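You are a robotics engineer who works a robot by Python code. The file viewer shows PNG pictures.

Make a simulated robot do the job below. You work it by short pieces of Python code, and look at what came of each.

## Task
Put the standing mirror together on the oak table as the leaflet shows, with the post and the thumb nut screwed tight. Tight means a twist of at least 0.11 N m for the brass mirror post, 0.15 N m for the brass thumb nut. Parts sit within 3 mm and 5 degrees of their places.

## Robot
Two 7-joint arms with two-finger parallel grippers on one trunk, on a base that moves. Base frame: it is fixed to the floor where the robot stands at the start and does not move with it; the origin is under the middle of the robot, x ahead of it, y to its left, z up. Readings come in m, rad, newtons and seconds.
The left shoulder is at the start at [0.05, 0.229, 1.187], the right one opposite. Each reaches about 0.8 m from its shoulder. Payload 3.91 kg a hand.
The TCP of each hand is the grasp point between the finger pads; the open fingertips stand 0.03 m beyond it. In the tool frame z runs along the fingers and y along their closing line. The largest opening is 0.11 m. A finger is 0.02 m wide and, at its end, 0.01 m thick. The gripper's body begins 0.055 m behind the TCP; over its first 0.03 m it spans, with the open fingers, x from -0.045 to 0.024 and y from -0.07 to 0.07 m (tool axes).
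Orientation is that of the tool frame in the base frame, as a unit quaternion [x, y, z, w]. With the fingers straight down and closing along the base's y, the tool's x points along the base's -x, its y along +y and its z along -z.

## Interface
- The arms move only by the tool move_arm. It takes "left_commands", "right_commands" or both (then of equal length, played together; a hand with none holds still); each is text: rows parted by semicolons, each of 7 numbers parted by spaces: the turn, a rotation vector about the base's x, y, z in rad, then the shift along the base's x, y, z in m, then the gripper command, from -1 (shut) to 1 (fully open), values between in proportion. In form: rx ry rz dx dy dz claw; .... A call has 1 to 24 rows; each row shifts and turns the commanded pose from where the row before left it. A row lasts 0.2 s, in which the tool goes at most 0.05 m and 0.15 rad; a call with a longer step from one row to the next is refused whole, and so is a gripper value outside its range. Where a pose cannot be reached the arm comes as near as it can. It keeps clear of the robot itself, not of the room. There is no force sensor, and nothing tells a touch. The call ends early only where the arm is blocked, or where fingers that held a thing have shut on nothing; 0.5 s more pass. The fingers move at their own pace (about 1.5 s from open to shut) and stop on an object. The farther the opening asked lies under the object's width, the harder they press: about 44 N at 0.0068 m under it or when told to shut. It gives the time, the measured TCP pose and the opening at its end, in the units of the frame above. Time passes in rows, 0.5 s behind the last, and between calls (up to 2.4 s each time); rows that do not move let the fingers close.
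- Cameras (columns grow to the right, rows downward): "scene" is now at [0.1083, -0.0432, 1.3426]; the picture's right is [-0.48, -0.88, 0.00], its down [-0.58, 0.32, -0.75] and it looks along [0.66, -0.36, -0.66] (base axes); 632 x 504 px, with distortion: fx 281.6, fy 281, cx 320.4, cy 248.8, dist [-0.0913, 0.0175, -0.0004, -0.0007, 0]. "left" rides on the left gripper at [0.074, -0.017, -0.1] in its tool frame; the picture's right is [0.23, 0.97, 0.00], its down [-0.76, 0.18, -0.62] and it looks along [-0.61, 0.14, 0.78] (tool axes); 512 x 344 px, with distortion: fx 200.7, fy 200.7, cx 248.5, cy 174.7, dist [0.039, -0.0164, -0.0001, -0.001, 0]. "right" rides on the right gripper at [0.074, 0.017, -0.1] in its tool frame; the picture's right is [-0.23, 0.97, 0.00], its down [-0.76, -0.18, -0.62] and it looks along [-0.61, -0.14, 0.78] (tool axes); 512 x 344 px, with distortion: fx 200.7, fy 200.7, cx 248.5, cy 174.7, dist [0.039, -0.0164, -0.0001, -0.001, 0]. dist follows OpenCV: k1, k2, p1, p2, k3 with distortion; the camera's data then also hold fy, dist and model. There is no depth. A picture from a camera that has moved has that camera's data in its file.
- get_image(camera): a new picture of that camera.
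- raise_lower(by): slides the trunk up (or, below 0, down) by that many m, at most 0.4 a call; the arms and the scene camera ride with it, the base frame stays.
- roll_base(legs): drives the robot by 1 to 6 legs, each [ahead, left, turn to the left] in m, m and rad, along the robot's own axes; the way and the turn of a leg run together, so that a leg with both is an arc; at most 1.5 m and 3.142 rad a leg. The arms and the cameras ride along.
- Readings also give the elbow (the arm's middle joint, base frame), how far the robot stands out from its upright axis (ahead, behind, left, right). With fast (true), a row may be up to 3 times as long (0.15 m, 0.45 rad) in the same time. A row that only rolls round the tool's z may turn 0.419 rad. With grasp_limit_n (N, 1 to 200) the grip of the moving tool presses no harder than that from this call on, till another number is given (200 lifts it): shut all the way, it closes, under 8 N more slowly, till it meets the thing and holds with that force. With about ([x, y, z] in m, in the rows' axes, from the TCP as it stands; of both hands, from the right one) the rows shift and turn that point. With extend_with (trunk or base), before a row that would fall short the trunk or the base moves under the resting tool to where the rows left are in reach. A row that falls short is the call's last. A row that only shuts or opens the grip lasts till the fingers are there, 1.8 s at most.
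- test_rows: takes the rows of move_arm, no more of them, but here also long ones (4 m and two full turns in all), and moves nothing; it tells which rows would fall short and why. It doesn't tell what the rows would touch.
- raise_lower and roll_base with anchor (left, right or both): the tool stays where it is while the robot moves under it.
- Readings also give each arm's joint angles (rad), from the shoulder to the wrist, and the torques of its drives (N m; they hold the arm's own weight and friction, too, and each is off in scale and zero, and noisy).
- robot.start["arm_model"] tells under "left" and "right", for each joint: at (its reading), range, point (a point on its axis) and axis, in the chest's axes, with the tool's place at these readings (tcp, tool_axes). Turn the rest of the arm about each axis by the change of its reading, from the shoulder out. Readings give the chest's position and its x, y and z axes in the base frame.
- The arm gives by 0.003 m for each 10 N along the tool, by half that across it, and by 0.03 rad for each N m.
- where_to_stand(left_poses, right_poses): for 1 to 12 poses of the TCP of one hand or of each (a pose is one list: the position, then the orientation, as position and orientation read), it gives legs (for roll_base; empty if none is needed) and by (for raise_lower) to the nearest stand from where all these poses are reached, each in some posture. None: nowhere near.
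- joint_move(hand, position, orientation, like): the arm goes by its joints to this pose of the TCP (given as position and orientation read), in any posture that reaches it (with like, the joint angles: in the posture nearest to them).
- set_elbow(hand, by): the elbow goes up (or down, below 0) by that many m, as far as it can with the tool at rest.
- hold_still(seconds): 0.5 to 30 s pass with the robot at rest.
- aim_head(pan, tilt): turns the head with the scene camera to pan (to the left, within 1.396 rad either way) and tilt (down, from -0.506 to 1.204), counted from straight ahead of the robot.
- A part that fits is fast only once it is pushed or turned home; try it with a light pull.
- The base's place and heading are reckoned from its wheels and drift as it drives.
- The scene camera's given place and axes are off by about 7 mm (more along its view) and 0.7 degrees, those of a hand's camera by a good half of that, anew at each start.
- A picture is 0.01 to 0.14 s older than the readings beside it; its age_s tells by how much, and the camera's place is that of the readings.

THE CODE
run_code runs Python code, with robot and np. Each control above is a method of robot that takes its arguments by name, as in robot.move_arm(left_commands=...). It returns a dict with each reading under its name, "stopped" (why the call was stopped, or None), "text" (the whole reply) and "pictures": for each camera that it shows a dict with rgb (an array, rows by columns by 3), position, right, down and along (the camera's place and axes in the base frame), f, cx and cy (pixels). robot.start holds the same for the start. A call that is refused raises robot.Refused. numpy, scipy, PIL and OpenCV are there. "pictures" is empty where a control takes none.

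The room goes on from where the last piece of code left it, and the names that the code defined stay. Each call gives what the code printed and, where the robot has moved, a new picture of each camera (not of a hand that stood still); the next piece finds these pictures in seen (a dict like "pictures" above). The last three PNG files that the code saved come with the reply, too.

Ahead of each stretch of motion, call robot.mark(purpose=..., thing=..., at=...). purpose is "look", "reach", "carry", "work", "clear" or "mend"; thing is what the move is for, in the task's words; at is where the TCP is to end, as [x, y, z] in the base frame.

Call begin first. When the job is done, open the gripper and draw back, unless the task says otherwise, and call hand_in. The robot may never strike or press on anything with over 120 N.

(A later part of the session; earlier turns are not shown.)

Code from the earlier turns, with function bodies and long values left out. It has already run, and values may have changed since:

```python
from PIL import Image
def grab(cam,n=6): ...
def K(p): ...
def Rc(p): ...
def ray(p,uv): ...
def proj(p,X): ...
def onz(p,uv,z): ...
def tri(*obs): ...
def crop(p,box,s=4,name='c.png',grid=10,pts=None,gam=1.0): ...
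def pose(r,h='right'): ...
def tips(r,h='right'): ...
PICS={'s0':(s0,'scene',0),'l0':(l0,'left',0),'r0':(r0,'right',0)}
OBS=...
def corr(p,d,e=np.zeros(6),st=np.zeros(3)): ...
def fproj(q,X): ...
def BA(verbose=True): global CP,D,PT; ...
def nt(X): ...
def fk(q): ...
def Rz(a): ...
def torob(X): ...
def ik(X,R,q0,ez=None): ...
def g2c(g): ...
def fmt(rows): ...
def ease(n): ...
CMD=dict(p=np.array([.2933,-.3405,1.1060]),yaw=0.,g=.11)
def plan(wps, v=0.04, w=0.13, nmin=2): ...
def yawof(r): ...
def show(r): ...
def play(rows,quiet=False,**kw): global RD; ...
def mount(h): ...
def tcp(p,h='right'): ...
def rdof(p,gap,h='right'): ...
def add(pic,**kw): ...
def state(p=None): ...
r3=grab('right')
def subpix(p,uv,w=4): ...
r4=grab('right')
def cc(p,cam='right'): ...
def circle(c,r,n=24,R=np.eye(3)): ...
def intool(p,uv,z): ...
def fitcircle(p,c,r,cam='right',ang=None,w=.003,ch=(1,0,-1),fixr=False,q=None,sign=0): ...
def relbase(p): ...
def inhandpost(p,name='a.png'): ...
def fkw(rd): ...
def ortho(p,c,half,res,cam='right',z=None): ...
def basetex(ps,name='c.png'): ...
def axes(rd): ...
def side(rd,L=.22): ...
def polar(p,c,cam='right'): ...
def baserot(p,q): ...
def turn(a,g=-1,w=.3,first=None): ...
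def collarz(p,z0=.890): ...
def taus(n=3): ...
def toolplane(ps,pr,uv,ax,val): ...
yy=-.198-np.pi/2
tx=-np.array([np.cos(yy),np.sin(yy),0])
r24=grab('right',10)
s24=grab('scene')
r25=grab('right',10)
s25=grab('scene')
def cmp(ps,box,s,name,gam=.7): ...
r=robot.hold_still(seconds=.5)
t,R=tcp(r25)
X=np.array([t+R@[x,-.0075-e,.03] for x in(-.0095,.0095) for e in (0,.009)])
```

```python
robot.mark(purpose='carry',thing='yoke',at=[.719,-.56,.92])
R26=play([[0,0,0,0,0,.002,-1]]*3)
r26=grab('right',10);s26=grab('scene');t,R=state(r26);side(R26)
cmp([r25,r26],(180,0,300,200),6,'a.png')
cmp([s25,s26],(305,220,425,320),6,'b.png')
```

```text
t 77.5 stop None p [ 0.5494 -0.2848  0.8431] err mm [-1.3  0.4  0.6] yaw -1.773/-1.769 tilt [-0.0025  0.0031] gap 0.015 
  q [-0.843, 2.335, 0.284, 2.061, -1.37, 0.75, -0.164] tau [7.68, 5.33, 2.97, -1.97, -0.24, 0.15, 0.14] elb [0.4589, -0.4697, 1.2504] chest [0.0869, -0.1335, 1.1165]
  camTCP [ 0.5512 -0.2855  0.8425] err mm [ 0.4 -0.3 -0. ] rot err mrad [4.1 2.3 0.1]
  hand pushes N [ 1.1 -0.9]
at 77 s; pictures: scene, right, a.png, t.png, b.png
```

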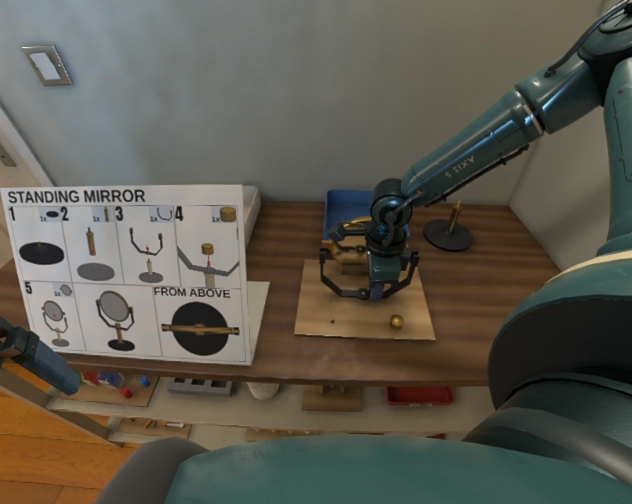

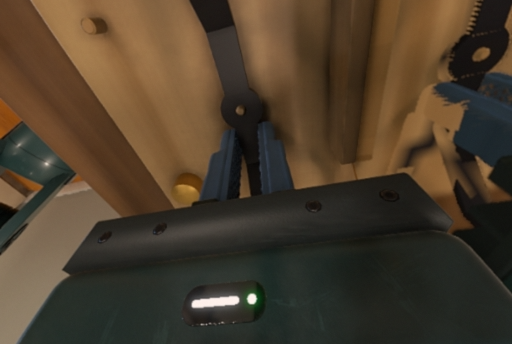

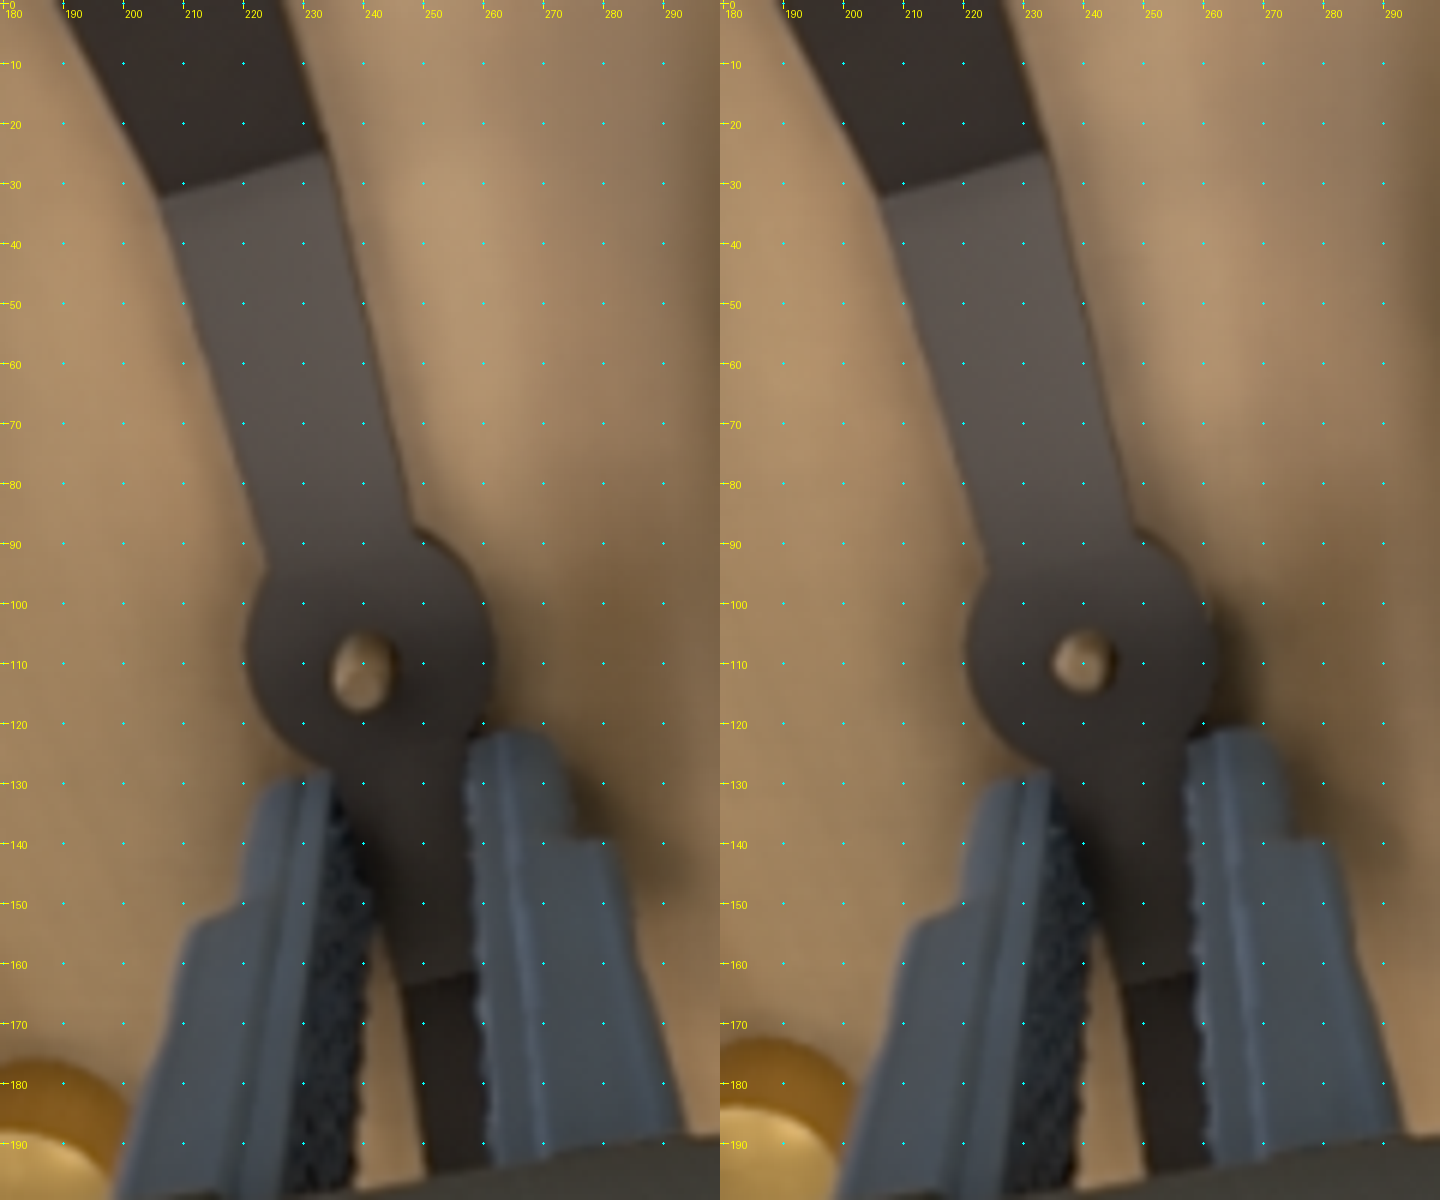

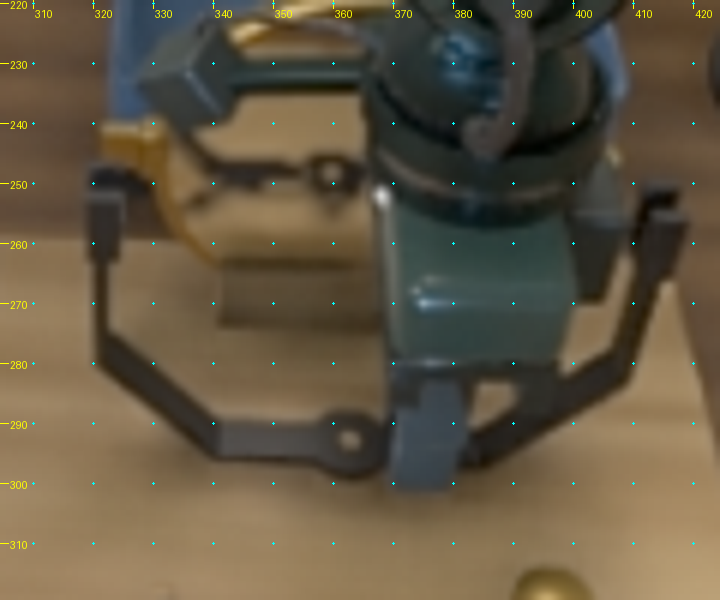

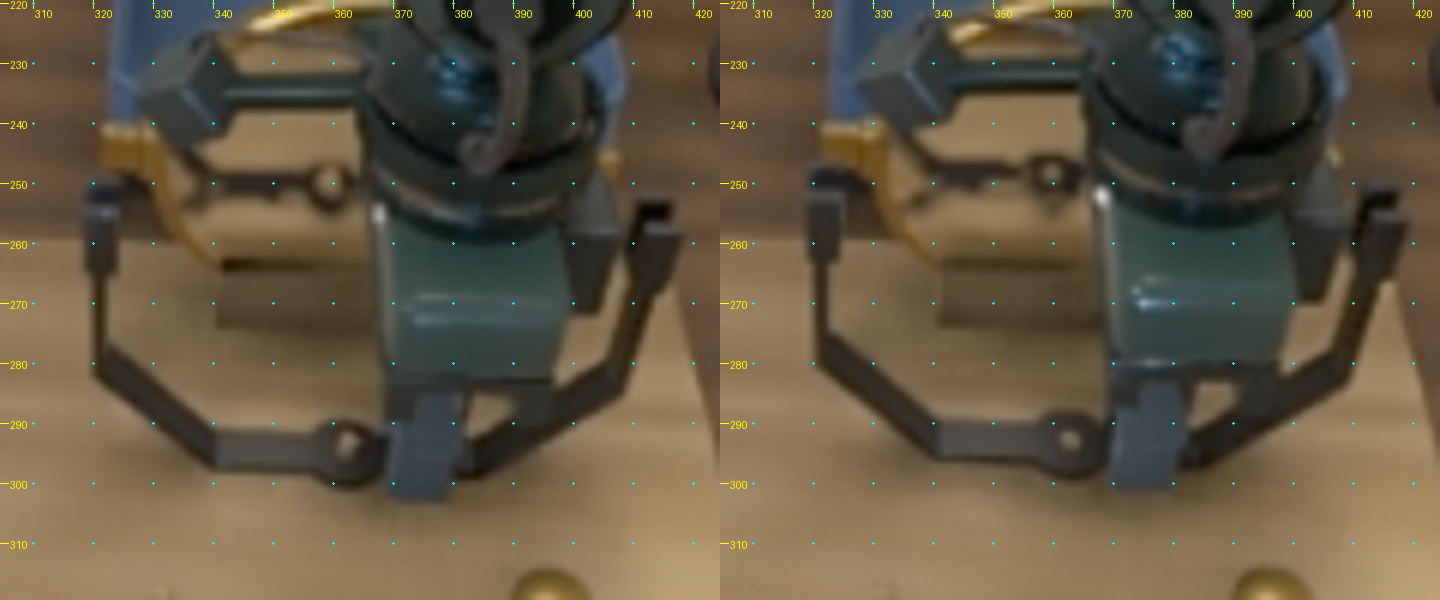

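```python
CMD['g']=0;PC=np.array([.7235,-.5382,0]);H=PC-.023*tx
p0=CMD['p']
rows=plan([((p0[0],p0[1],.875),yy,0),((.538,-.35,.955),yy,0),((.57,-.47,.995),yy,0),((.68,-.548,.985),yy,0),((H[0],H[1],.955),yy,0)],v=.032)
print(len(rows),robot.test_rows(right_commands=fmt(rows))['text'])
R27=play(rows)
r27=grab('right',10);s27=grab('scene');t,R=state(r27);side(R27);c=relbase(r27)
crop(r27,(170,0,310,200),6,'a.png',gam=.6,pts=fproj(cc(r27),np.vstack([circle(c,.065,48),circle([c[0],c[1],.8873],.012)])))
crop(s27,(405,140,515,260),9,'b.png',gam=.7)
print('hole',t+R@[.0231,-.0006,.028])
```

```text
22 every row is in reach
t 82.2 stop None p [ 0.7184 -0.5594  0.9556] err mm [-0.6  1.4  0.6] yaw -1.773/-1.769 tilt [-0.0025  0.0031] gap 0.015 
  q [-0.794, 2.066, 0.283, 1.004, -0.956, 1.318, -1.388] tau [7.95, 10.74, 3.03, -3.54, -0.08, -0.04, 0.09] elb [0.4244, -0.5417, 1.2122] chest [0.0871, -0.1337, 1.116]
  camTCP [ 0.7195 -0.5593  0.9554] err mm [0.5 1.4 0.4] rot err mrad [ 1.5  3.8 -0.2]
  hand pushes N [ 0.4 -0.2]
  base seen [ 0.7238 -0.5372  0.803 ] 0.065 60  TCP rel base mm [ -4.3 -22.1] z by size 0.9554
hole [ 0.72333778 -0.53653955  0.9274323 ]
at 82 s; pictures: scene, right, a.png, b.png
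```

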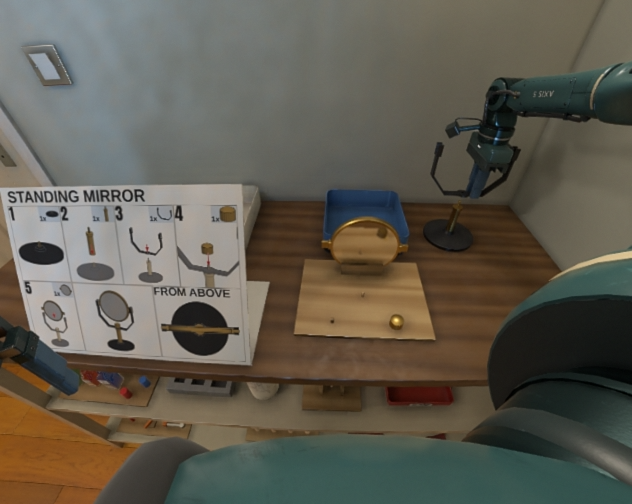

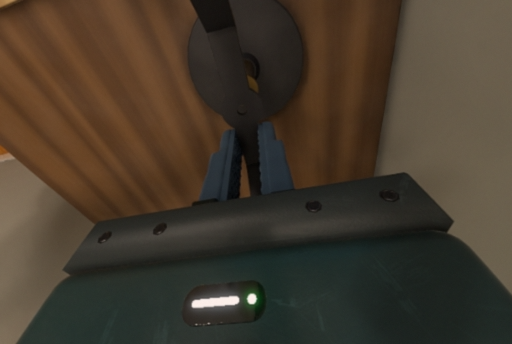

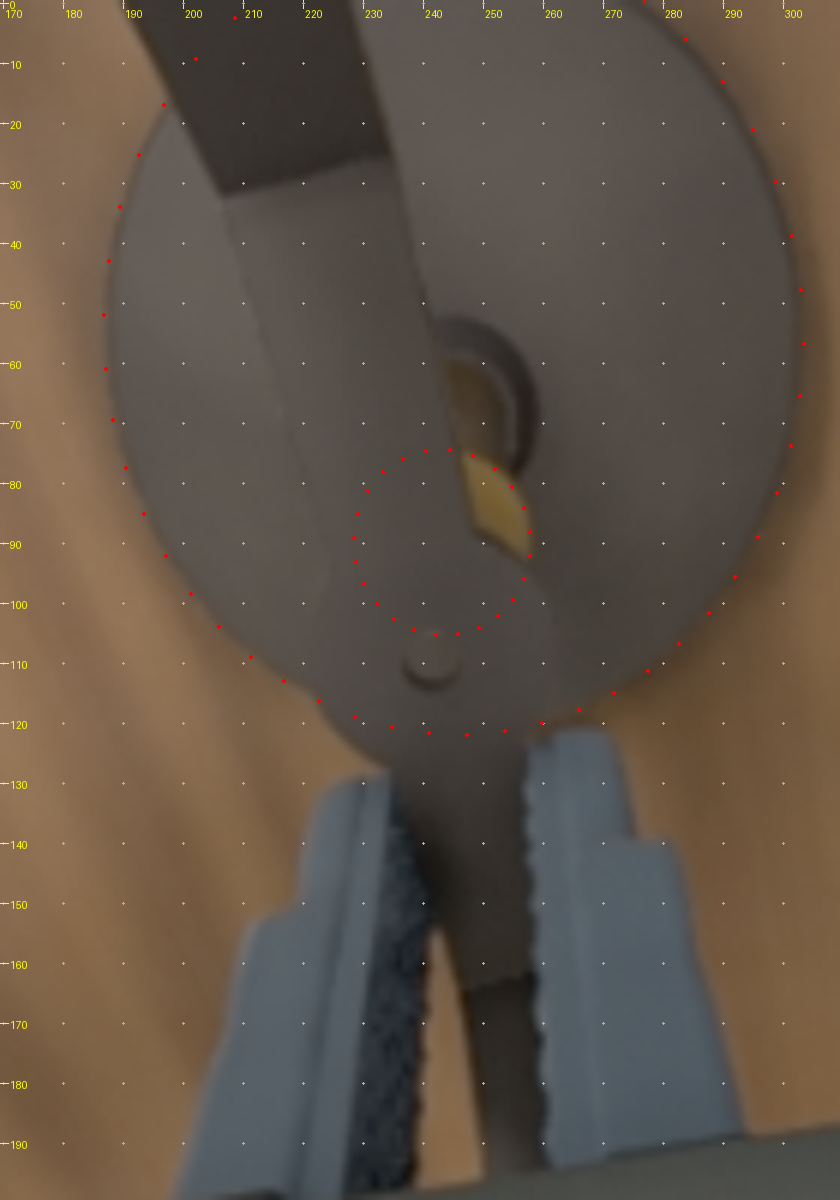

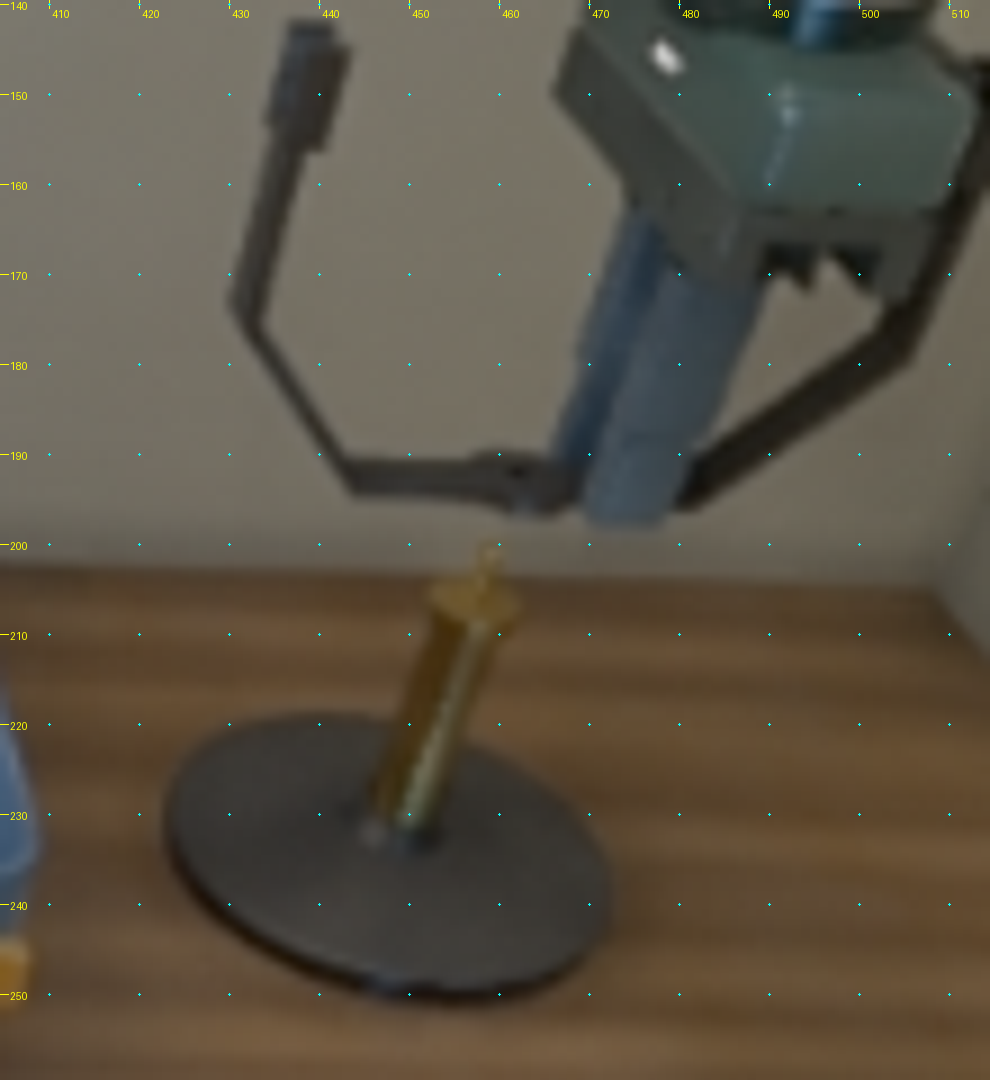

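```python
R28=play(plan([(CMD['p']+[.0002,-.0004,-.0155],yy,0)],v=.006))
r28=grab('right',10);s28=grab('scene');t,R=state(r28);side(R28);c=relbase(r28)
h=intool(r28,(241.3,109.5),.028);print('hole',h,t+R@h)
crop(r28,(215,75,275,135),16,'a.png',gam=.6,grid=5,pts=fproj(cc(r28),np.vstack([circle([c[0],c[1],.905],.003,12),circle([c[0],c[1],.8873],.012)])))
crop(s28,(430,175,490,235),14,'b.png',gam=.7)
```

```text
t 83.4 stop None p [ 0.7188 -0.5591  0.9396] err mm [-0.4  2.1  0.1] yaw -1.773/-1.769 tilt [0.0003 0.0028] gap 0.015 
  q [-0.833, 2.061, 0.288, 1.005, -0.948, 1.283, -1.389] tau [7.28, 10.18, 3.38, -4.15, 0.06, -0.03, -0.06] elb [0.4294, -0.5384, 1.2065] chest [0.0869, -0.1337, 1.116]
  camTCP [ 0.7206 -0.5614  0.9405] err mm [ 1.4 -0.3  1. ] rot err mrad [ 1.4  2.6 -1.7]
  hand pushes N [0.4 0.5]
  base seen [ 0.7242 -0.539   0.803 ] 0.0654 63  TCP rel base mm [ -3.6 -22.4] z by size 0.9390
hole [ 0.0225 -0.0002  0.028 ] [ 0.72478699 -0.53928323  0.91250555]
at 83 s; pictures: scene, right, a.png, b.png
```

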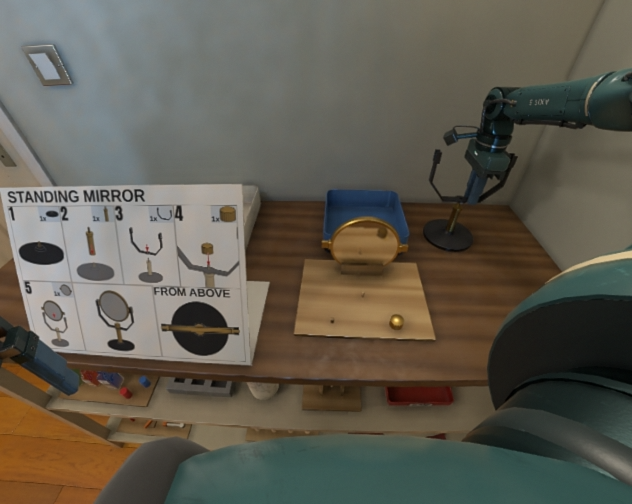

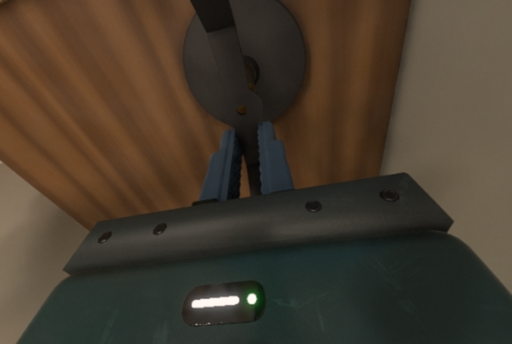

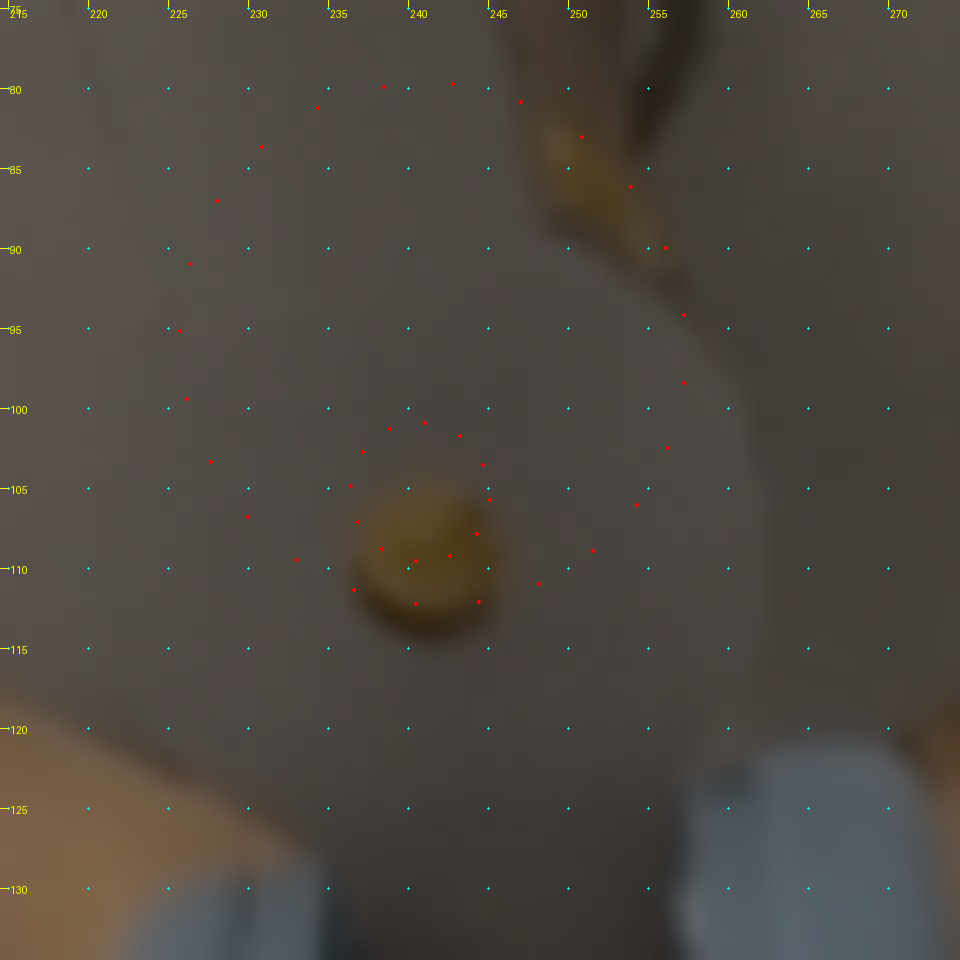

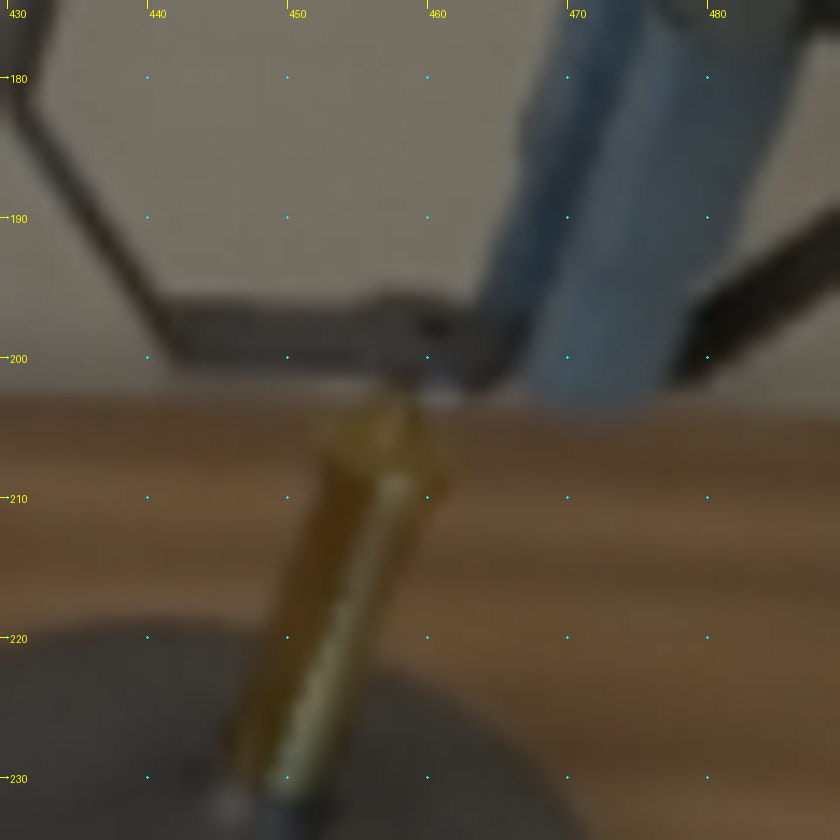

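```python
R29=play([[0,0,0,-.0004,.0004,-.001,-1]]+[[0,0,0,0,0,-.0015,-1]]*4)
r29=grab('right',10);s29=grab('scene');t,R=state(r29);side(R29);c=relbase(r29)
print('hole',t+R@h)
crop(r29,(215,75,275,135),12,'a.png',gam=.6,grid=5,pts=fproj(cc(r29),np.vstack([circle([c[0],c[1],.905],.003,12),circle([c[0],c[1],.8873],.012)])))
crop(s29,(430,175,490,235),12,'b.png',gam=.7)
```

```text
t 84.8 stop None p [ 0.7176 -0.5589  0.9341] err mm [-1.2  1.9  1.6] yaw -1.776/-1.769 tilt [0.0003 0.0028] gap 0.015 
  q [-0.841, 2.058, 0.286, 1.016, -0.949, 1.265, -1.384] tau [7.28, 10.59, 2.95, -3.46, -0.06, 0.06, 0.05] elb [0.4305, -0.5396, 1.2003] chest [0.087, -0.1337, 1.116]
  camTCP [ 0.7191 -0.5613  0.9317] err mm [ 0.4 -0.5 -0.8] rot err mrad [ 2.4  2.4 -3. ]
  hand pushes N [-0.  -0.1]
  base seen [ 0.724 -0.539  0.803] 0.0648 59  TCP rel base mm [ -4.9 -22.3] z by size 0.9324
hole [ 0.72335792 -0.5391224   0.90375298]
at 85 s; pictures: scene, right, a.png, b.png
```

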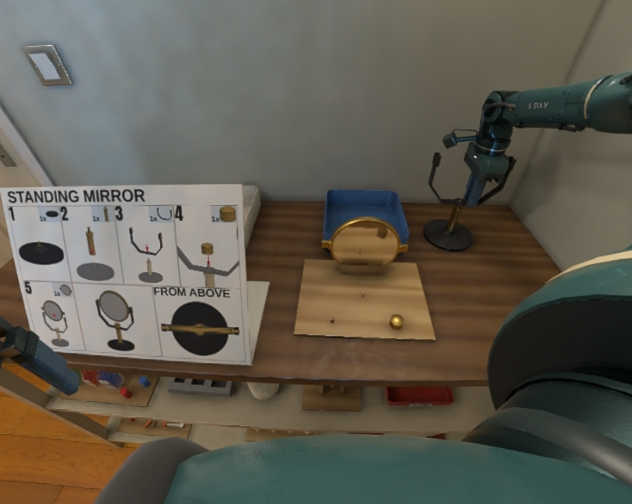

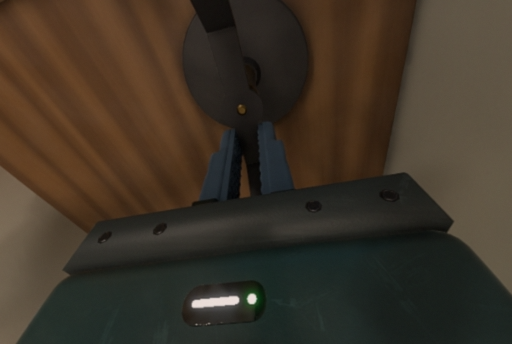

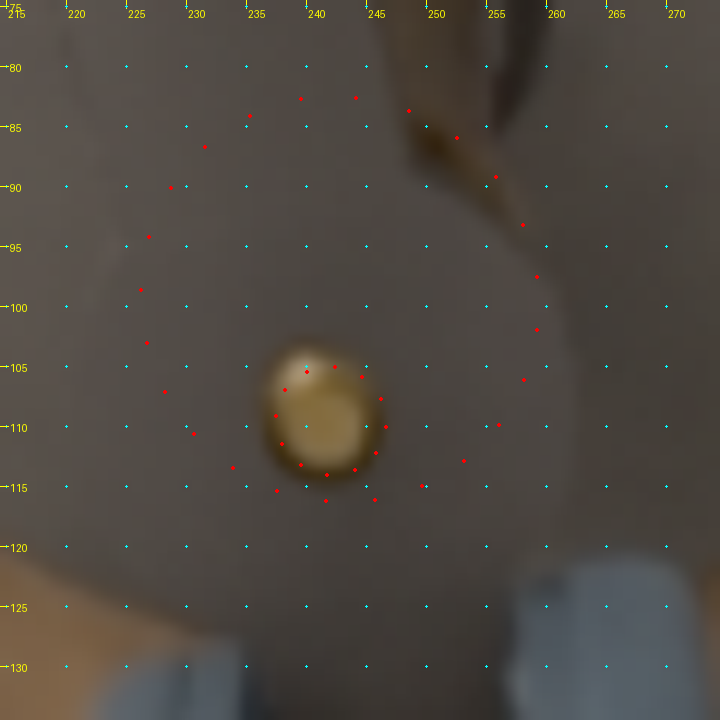

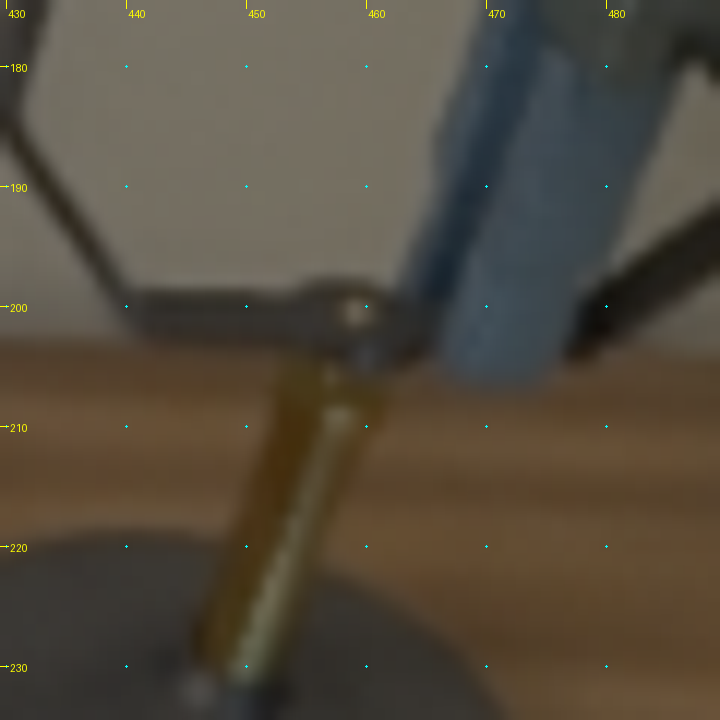

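```python
R30=play(plan([(CMD['p']+[0,0,-.0142],yy,0)],v=.003))
r30=grab('right',10);s30=grab('scene');t,R=state(r30);side(R30);c=relbase(r30)
print('hole',t+R@h)
crop(r30,(190,10,290,180),7,'a.png',gam=.6,pts=fproj(cc(r30),np.vstack([circle([c[0],c[1],.905],.003,12),circle([c[0],c[1],.8913],.013)])))
crop(s30,(405,140,515,260),9,'b.png',gam=.7)
```

```text
t 86.4 stop None p [ 0.7181 -0.5585  0.9221] err mm [-0.7  2.3  3.8] yaw -1.773/-1.769 tilt [0.0006 0.0056] gap 0.015 
  q [-0.878, 2.056, 0.295, 1.011, -0.939, 1.239, -1.391] tau [5.56, 8.97, 2.77, -2.81, 0.19, -0.24, -0.03] elb [0.4321, -0.5375, 1.1979] chest [0.0864, -0.1335, 1.1161]
  camTCP [ 0.7198 -0.56    0.9202] err mm [1.  0.8 1.9] rot err mrad [ 2.9  0.2 -1.9]
  hand pushes N [1.3 1.1]
  base seen [ 0.7246 -0.5376  0.803 ] 0.0647 60  TCP rel base mm [ -4.8 -22.4] z by size 0.9212
hole [ 0.72409173 -0.53778673  0.89226889]
at 86 s; pictures: scene, right, a.png, b.png
```

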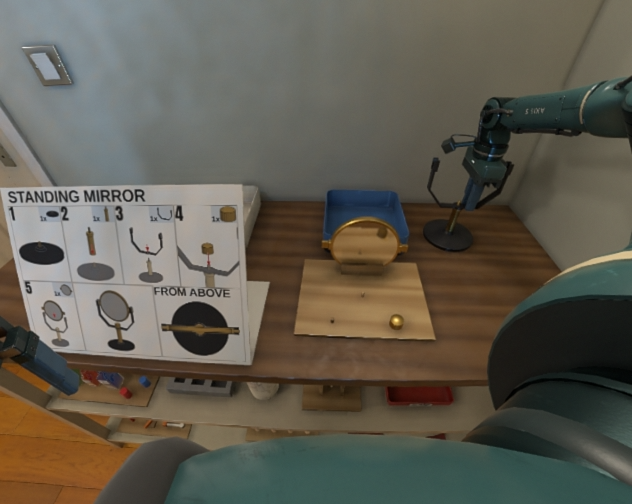

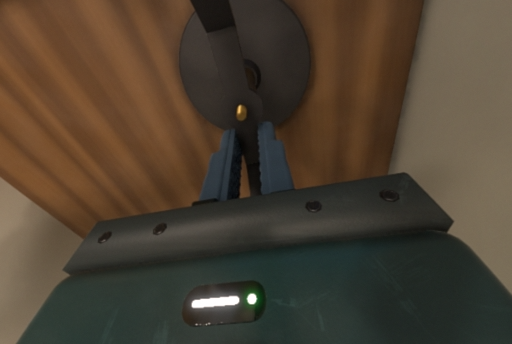

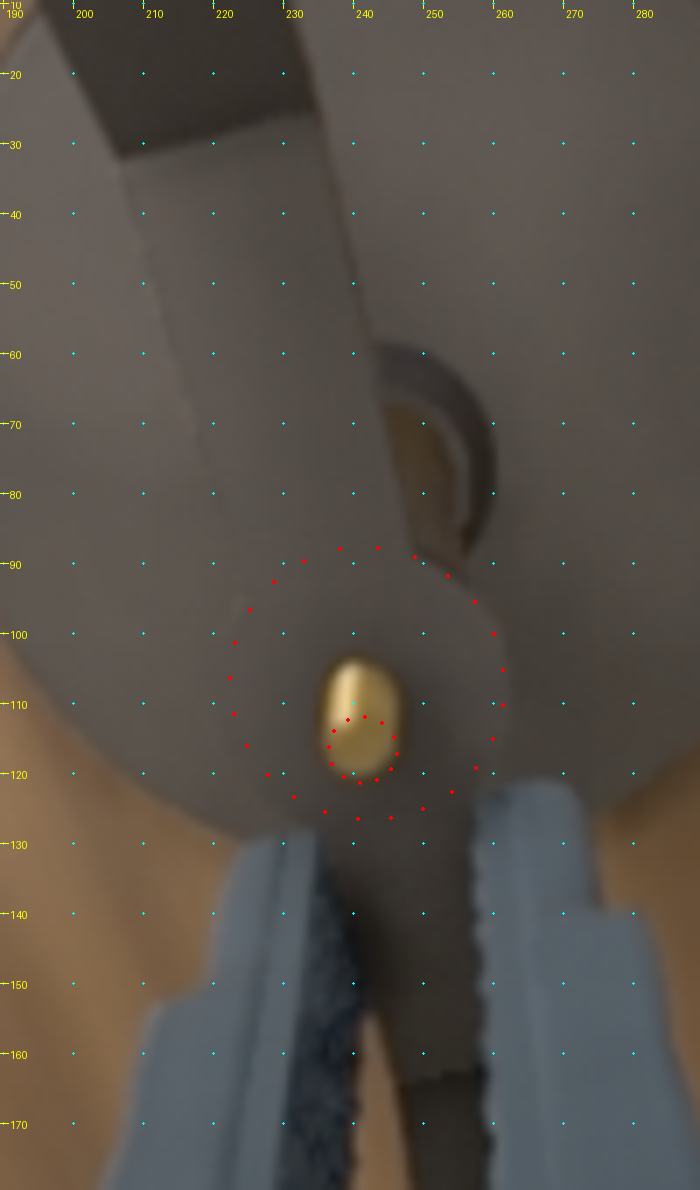

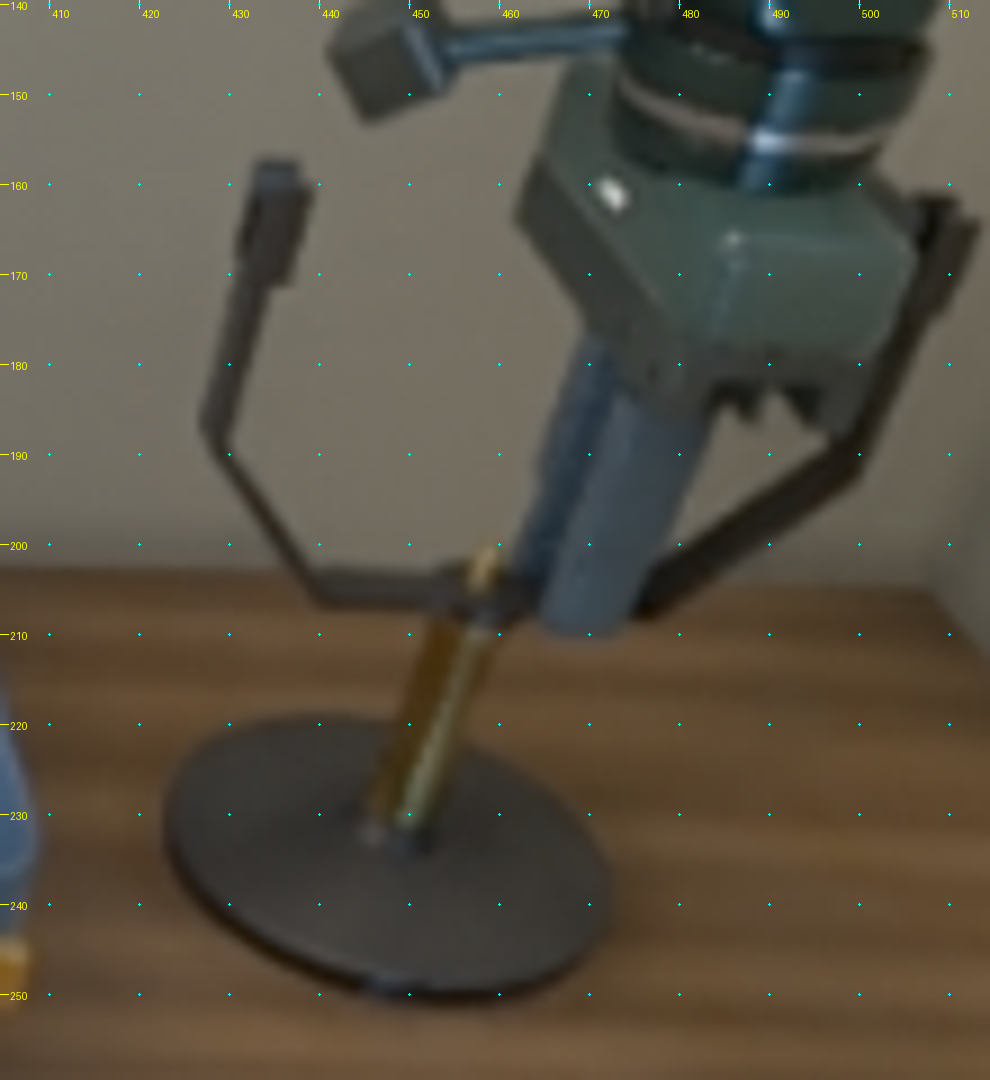

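```python
robot.mark(purpose='reach',thing='brass thumb nut',at=[.4793,-.3082,.8405])
p0=CMD['p'].copy();CMD['g']=.032;nn=np.array([np.cos(-.198),np.sin(-.198),0]);yn=-.45
a=p0+[0,0,.035]+.008*tx;b=a-.11*nn+[0,0,.03]
rows=[[0,0,0,0,0,.001,-1],[0,0,0,0,0,0,g2c(.032)]];CMD['p']=p0+[0,0,.001]
rows+=plan([(a,yy,.032),(b,yy+.1,.036),((.51,-.44,.97),-1.15,.044),((.482,-.325,.925),-.6,.048),((.4795,-.3088,.878),yn,.048)],v=.04,w=.145);CMD['p']=p0
print(len(rows),robot.test_rows(right_commands=fmt(rows[:24]))['text'])
B=p0+np.cumsum(np.array(rows)[:,3:6],0);print(np.c_[B,yy+np.cumsum(np.array(rows)[:,2])].round(3))
```

```text
23 every row is in reach
[[ 0.719 -0.561  0.919 -1.769]
 [ 0.719 -0.561  0.919 -1.769]
 [ 0.719 -0.559  0.926 -1.769]
 [ 0.72  -0.557  0.939 -1.769]
 [ 0.72  -0.553  0.953 -1.769]
 [ 0.714 -0.549  0.962 -1.765]
 [ 0.694 -0.545  0.971 -1.751]
 [ 0.662 -0.541  0.978 -1.725]
 [ 0.627 -0.535  0.983 -1.689]
 [ 0.599 -0.526  0.983 -1.639]
 [ 0.571 -0.509  0.981 -1.542]
 [ 0.544 -0.486  0.978 -1.409]
 [ 0.522 -0.461  0.974 -1.264]
 [ 0.509 -0.437  0.969 -1.134]
 [ 0.5   -0.411  0.964 -1.014]
 [ 0.493 -0.385  0.956 -0.898]
 [ 0.488 -0.36   0.948 -0.791]
 [ 0.485 -0.34   0.938 -0.695]
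 [ 0.482 -0.327  0.927 -0.614]
 [ 0.481 -0.319  0.914 -0.549]
 [ 0.48  -0.313  0.897 -0.499]
 [ 0.48  -0.31   0.884 -0.466]
 [ 0.48  -0.309  0.878 -0.45 ]]
at 86 s; pictures: scene
```

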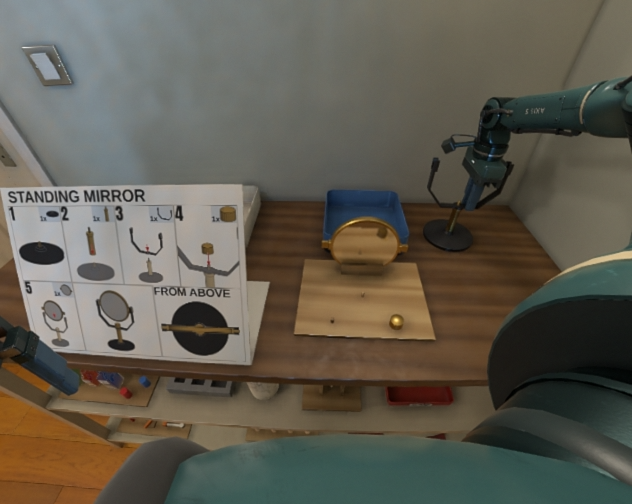

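```python
R31=play(rows)
r31=grab('right',10);s31=grab('scene',10);t,R=state(r31)
nu=PT['nut']
crop(r31,(195,70,305,185),9,'a.png',gam=.7,pts=fproj(cc(r31),np.vstack([circle([nu[0],nu[1],.8045],.013),circle([nu[0],nu[1],.8175],.013)])))
crop(s31,(405,140,525,260),9,'b.png',gam=.7)
```

```text
t 91.7 stop None p [ 0.4778 -0.3074  0.88  ] err mm [-1.7  1.4  2. ] yaw -0.456/-0.450 tilt [-0.0048 -0.003 ] gap 0.0469 
  q [-0.609, 2.011, 0.269, 2.361, -1.573, 1.054, -1.339] tau [5.23, 6.73, 3.09, -0.51, 0.01, 0.1, 0.0] elb [0.4027, -0.5556, 1.219] chest [0.0875, -0.1337, 1.1177]
  camTCP [ 0.4782 -0.3094  0.8791] err mm [-1.3 -0.6  1.1] rot err mrad [-1.4  5.2 -4. ]
at 92 s; pictures: scene, right, a.png, b.png
```

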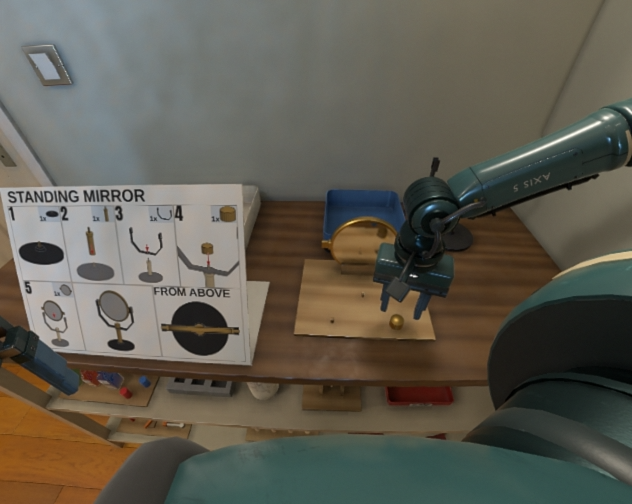

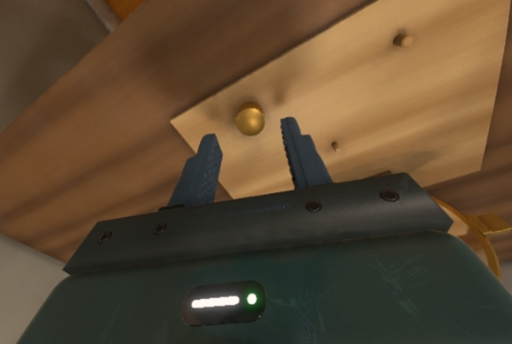

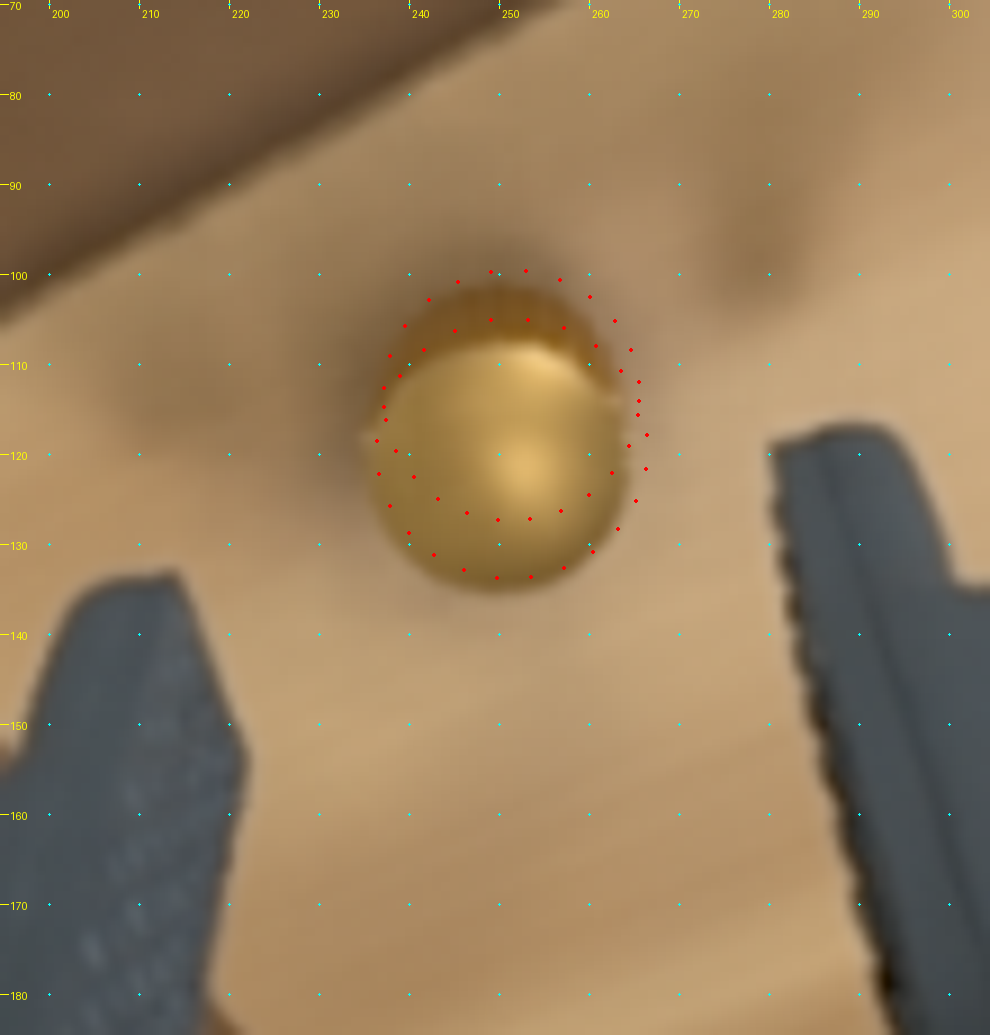

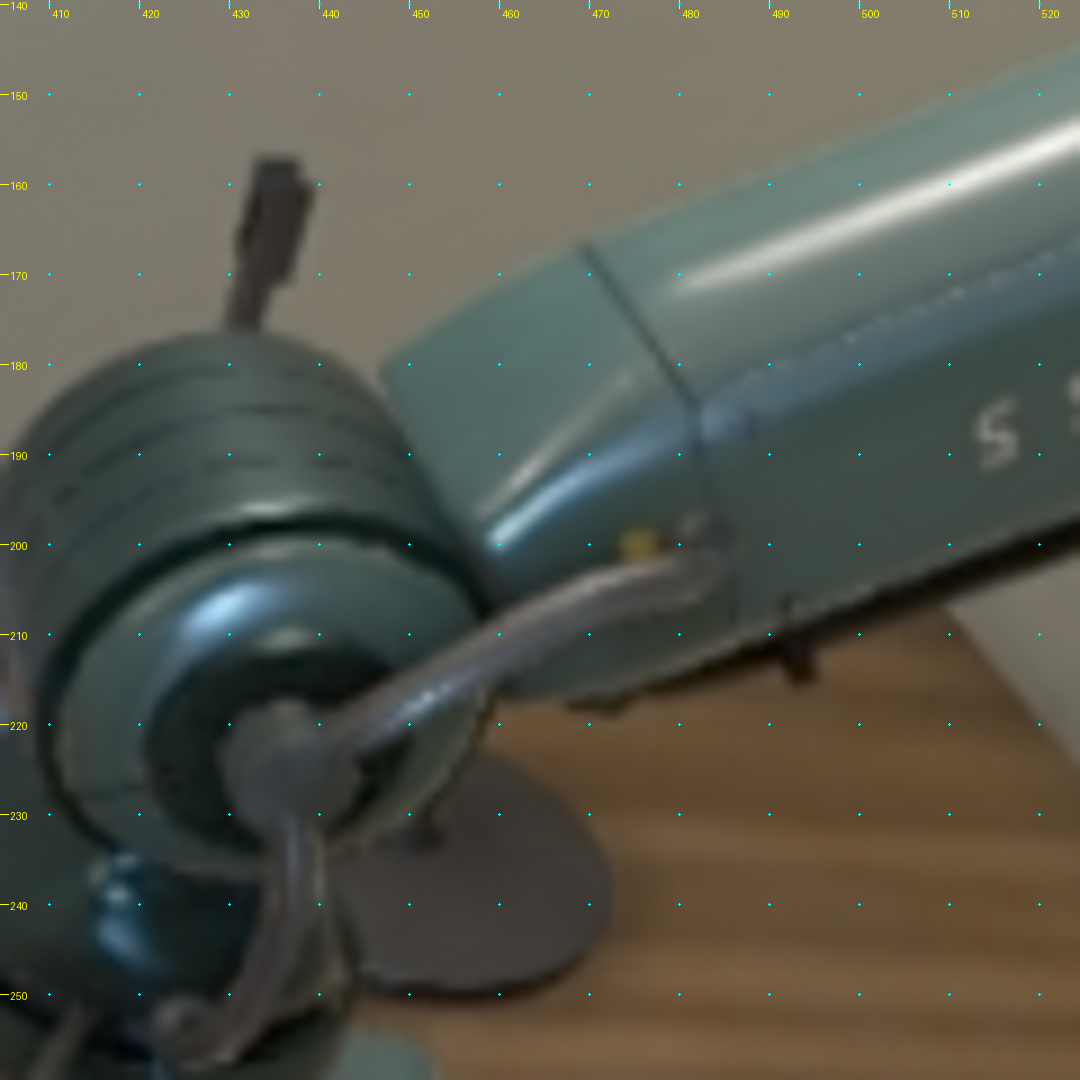

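```python
PICS.update(r31=(r31,'right',1))
add('r31',matFR=subpix(r31,(170,121)),matBL=subpix(r31,(482,171)),nut=(249.8,121.5));print(OBS['matFR']['r31'],OBS['matBL']['r31'])
BA(False)
for k in('peg','matFL','nut'): print(k,PT[k].round(4))
print(((CP['r31']['position']-cc(r31)['position'])*1000).round(1),D['right']*1000)
for z in(.803,.805):
    P=[onz(cc(r31),uv,z) for uv in((250,101.2),(235.9,114.5),(263.6,114.5))];print(np.round(P,4))
    print([onz(cc(r31),uv,z+.0145).round(4) for uv in((250,107.3),(235.1,121.5),(264.4,121.5),(250,135.7))])
crop(r31,(430,180,512,290),9,'a.png',gam=.7)
```

```text
(np.float64(169.2100067138672), np.float64(120.5999984741211)) (np.float64(479.5400085449219), np.float64(170.16000366210938))
peg [ 0.5016 -0.191   0.8058]
matFL [ 0.4869 -0.1164  0.8033]
nut [ 0.4795 -0.3089  0.8167]
[ 0.2  0.8 -0.8] [ 0.32160652  4.79136078 -0.25359016 -7.28302093 -1.95621706 -5.49600606]
[[ 0.4699 -0.3022  0.803 ]
 [ 0.4711 -0.3199  0.803 ]
 [ 0.4871 -0.3     0.803 ]]
[array([ 0.4699, -0.3022,  0.8175]), array([ 0.4715, -0.32  ,  0.8175]), array([ 0.4874, -0.3002,  0.8175]), array([ 0.4902, -0.3185,  0.8175])]
[[ 0.4693 -0.3018  0.805 ]
 [ 0.4706 -0.3193  0.805 ]
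 [ 0.4864 -0.2996  0.805 ]]
[array([ 0.4693, -0.3017,  0.8195]), array([ 0.4709, -0.3193,  0.8195]), array([ 0.4866, -0.2998,  0.8195]), array([ 0.4894, -0.3178,  0.8195])]
at 92 s; pictures: a.png
```

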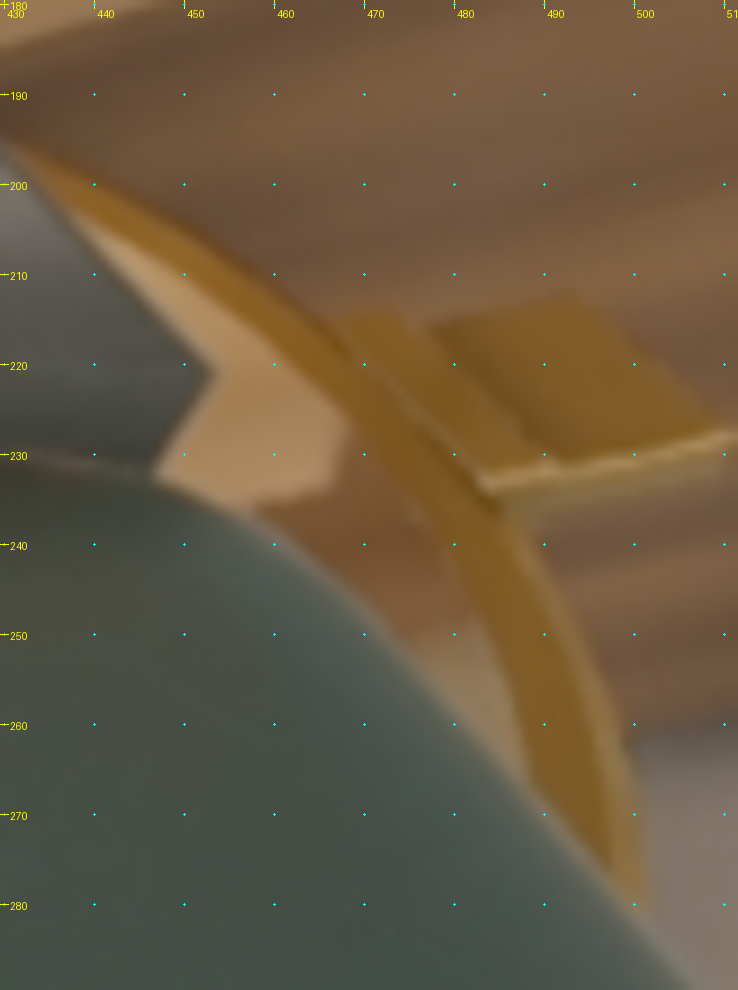

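```python
p=CMD['p']+[.0012,-.0004,-.039]
R32=play(plan([(p,yn,.04)],v=.015)+[[0,0,0,0,0,0,g2c(.04)],[0,0,0,0,0,0,-1]],grasp_limit_n=22)
r32=grab('right',10);t,R=state(r32);side(R32)
def inhandnut(p,name='a.png',c=(0,0),z=.036):
    t,R=tcp(p);crop(p,(205,90,295,175),10,name,gam=.7,pts=fproj(cc(p),np.vstack([circle(t+R@[*c,z],.0128,R=R),circle(t+R@[*c,z-.0145],.0128,R=R)])))
inhandnut(r32)
print(subpix(r32,(150,141)))
```

```text
t 94.0 stop None p [ 0.4792 -0.3074  0.8406] err mm [-1.5  1.8  1.6] yaw -0.456/-0.450 tilt [-0.0063 -0.0006] gap 0.0238 
  q [-0.782, 2.056, 0.281, 2.323, -1.689, 0.939, -1.274] tau [5.47, 5.72, 3.04, -0.27, -0.02, 0.04, 0.02] elb [0.4228, -0.541, 1.2086] chest [0.0875, -0.1337, 1.1177]
  camTCP [ 0.4798 -0.308   0.8392] err mm [-0.9  1.2  0.2] rot err mrad [-1.1  6.3 -4.8]
  hand pushes N [-0.1  0.1]
(np.float64(152.05999755859375), np.float64(141.3699951171875))
at 94 s; pictures: scene, right, a.png
```

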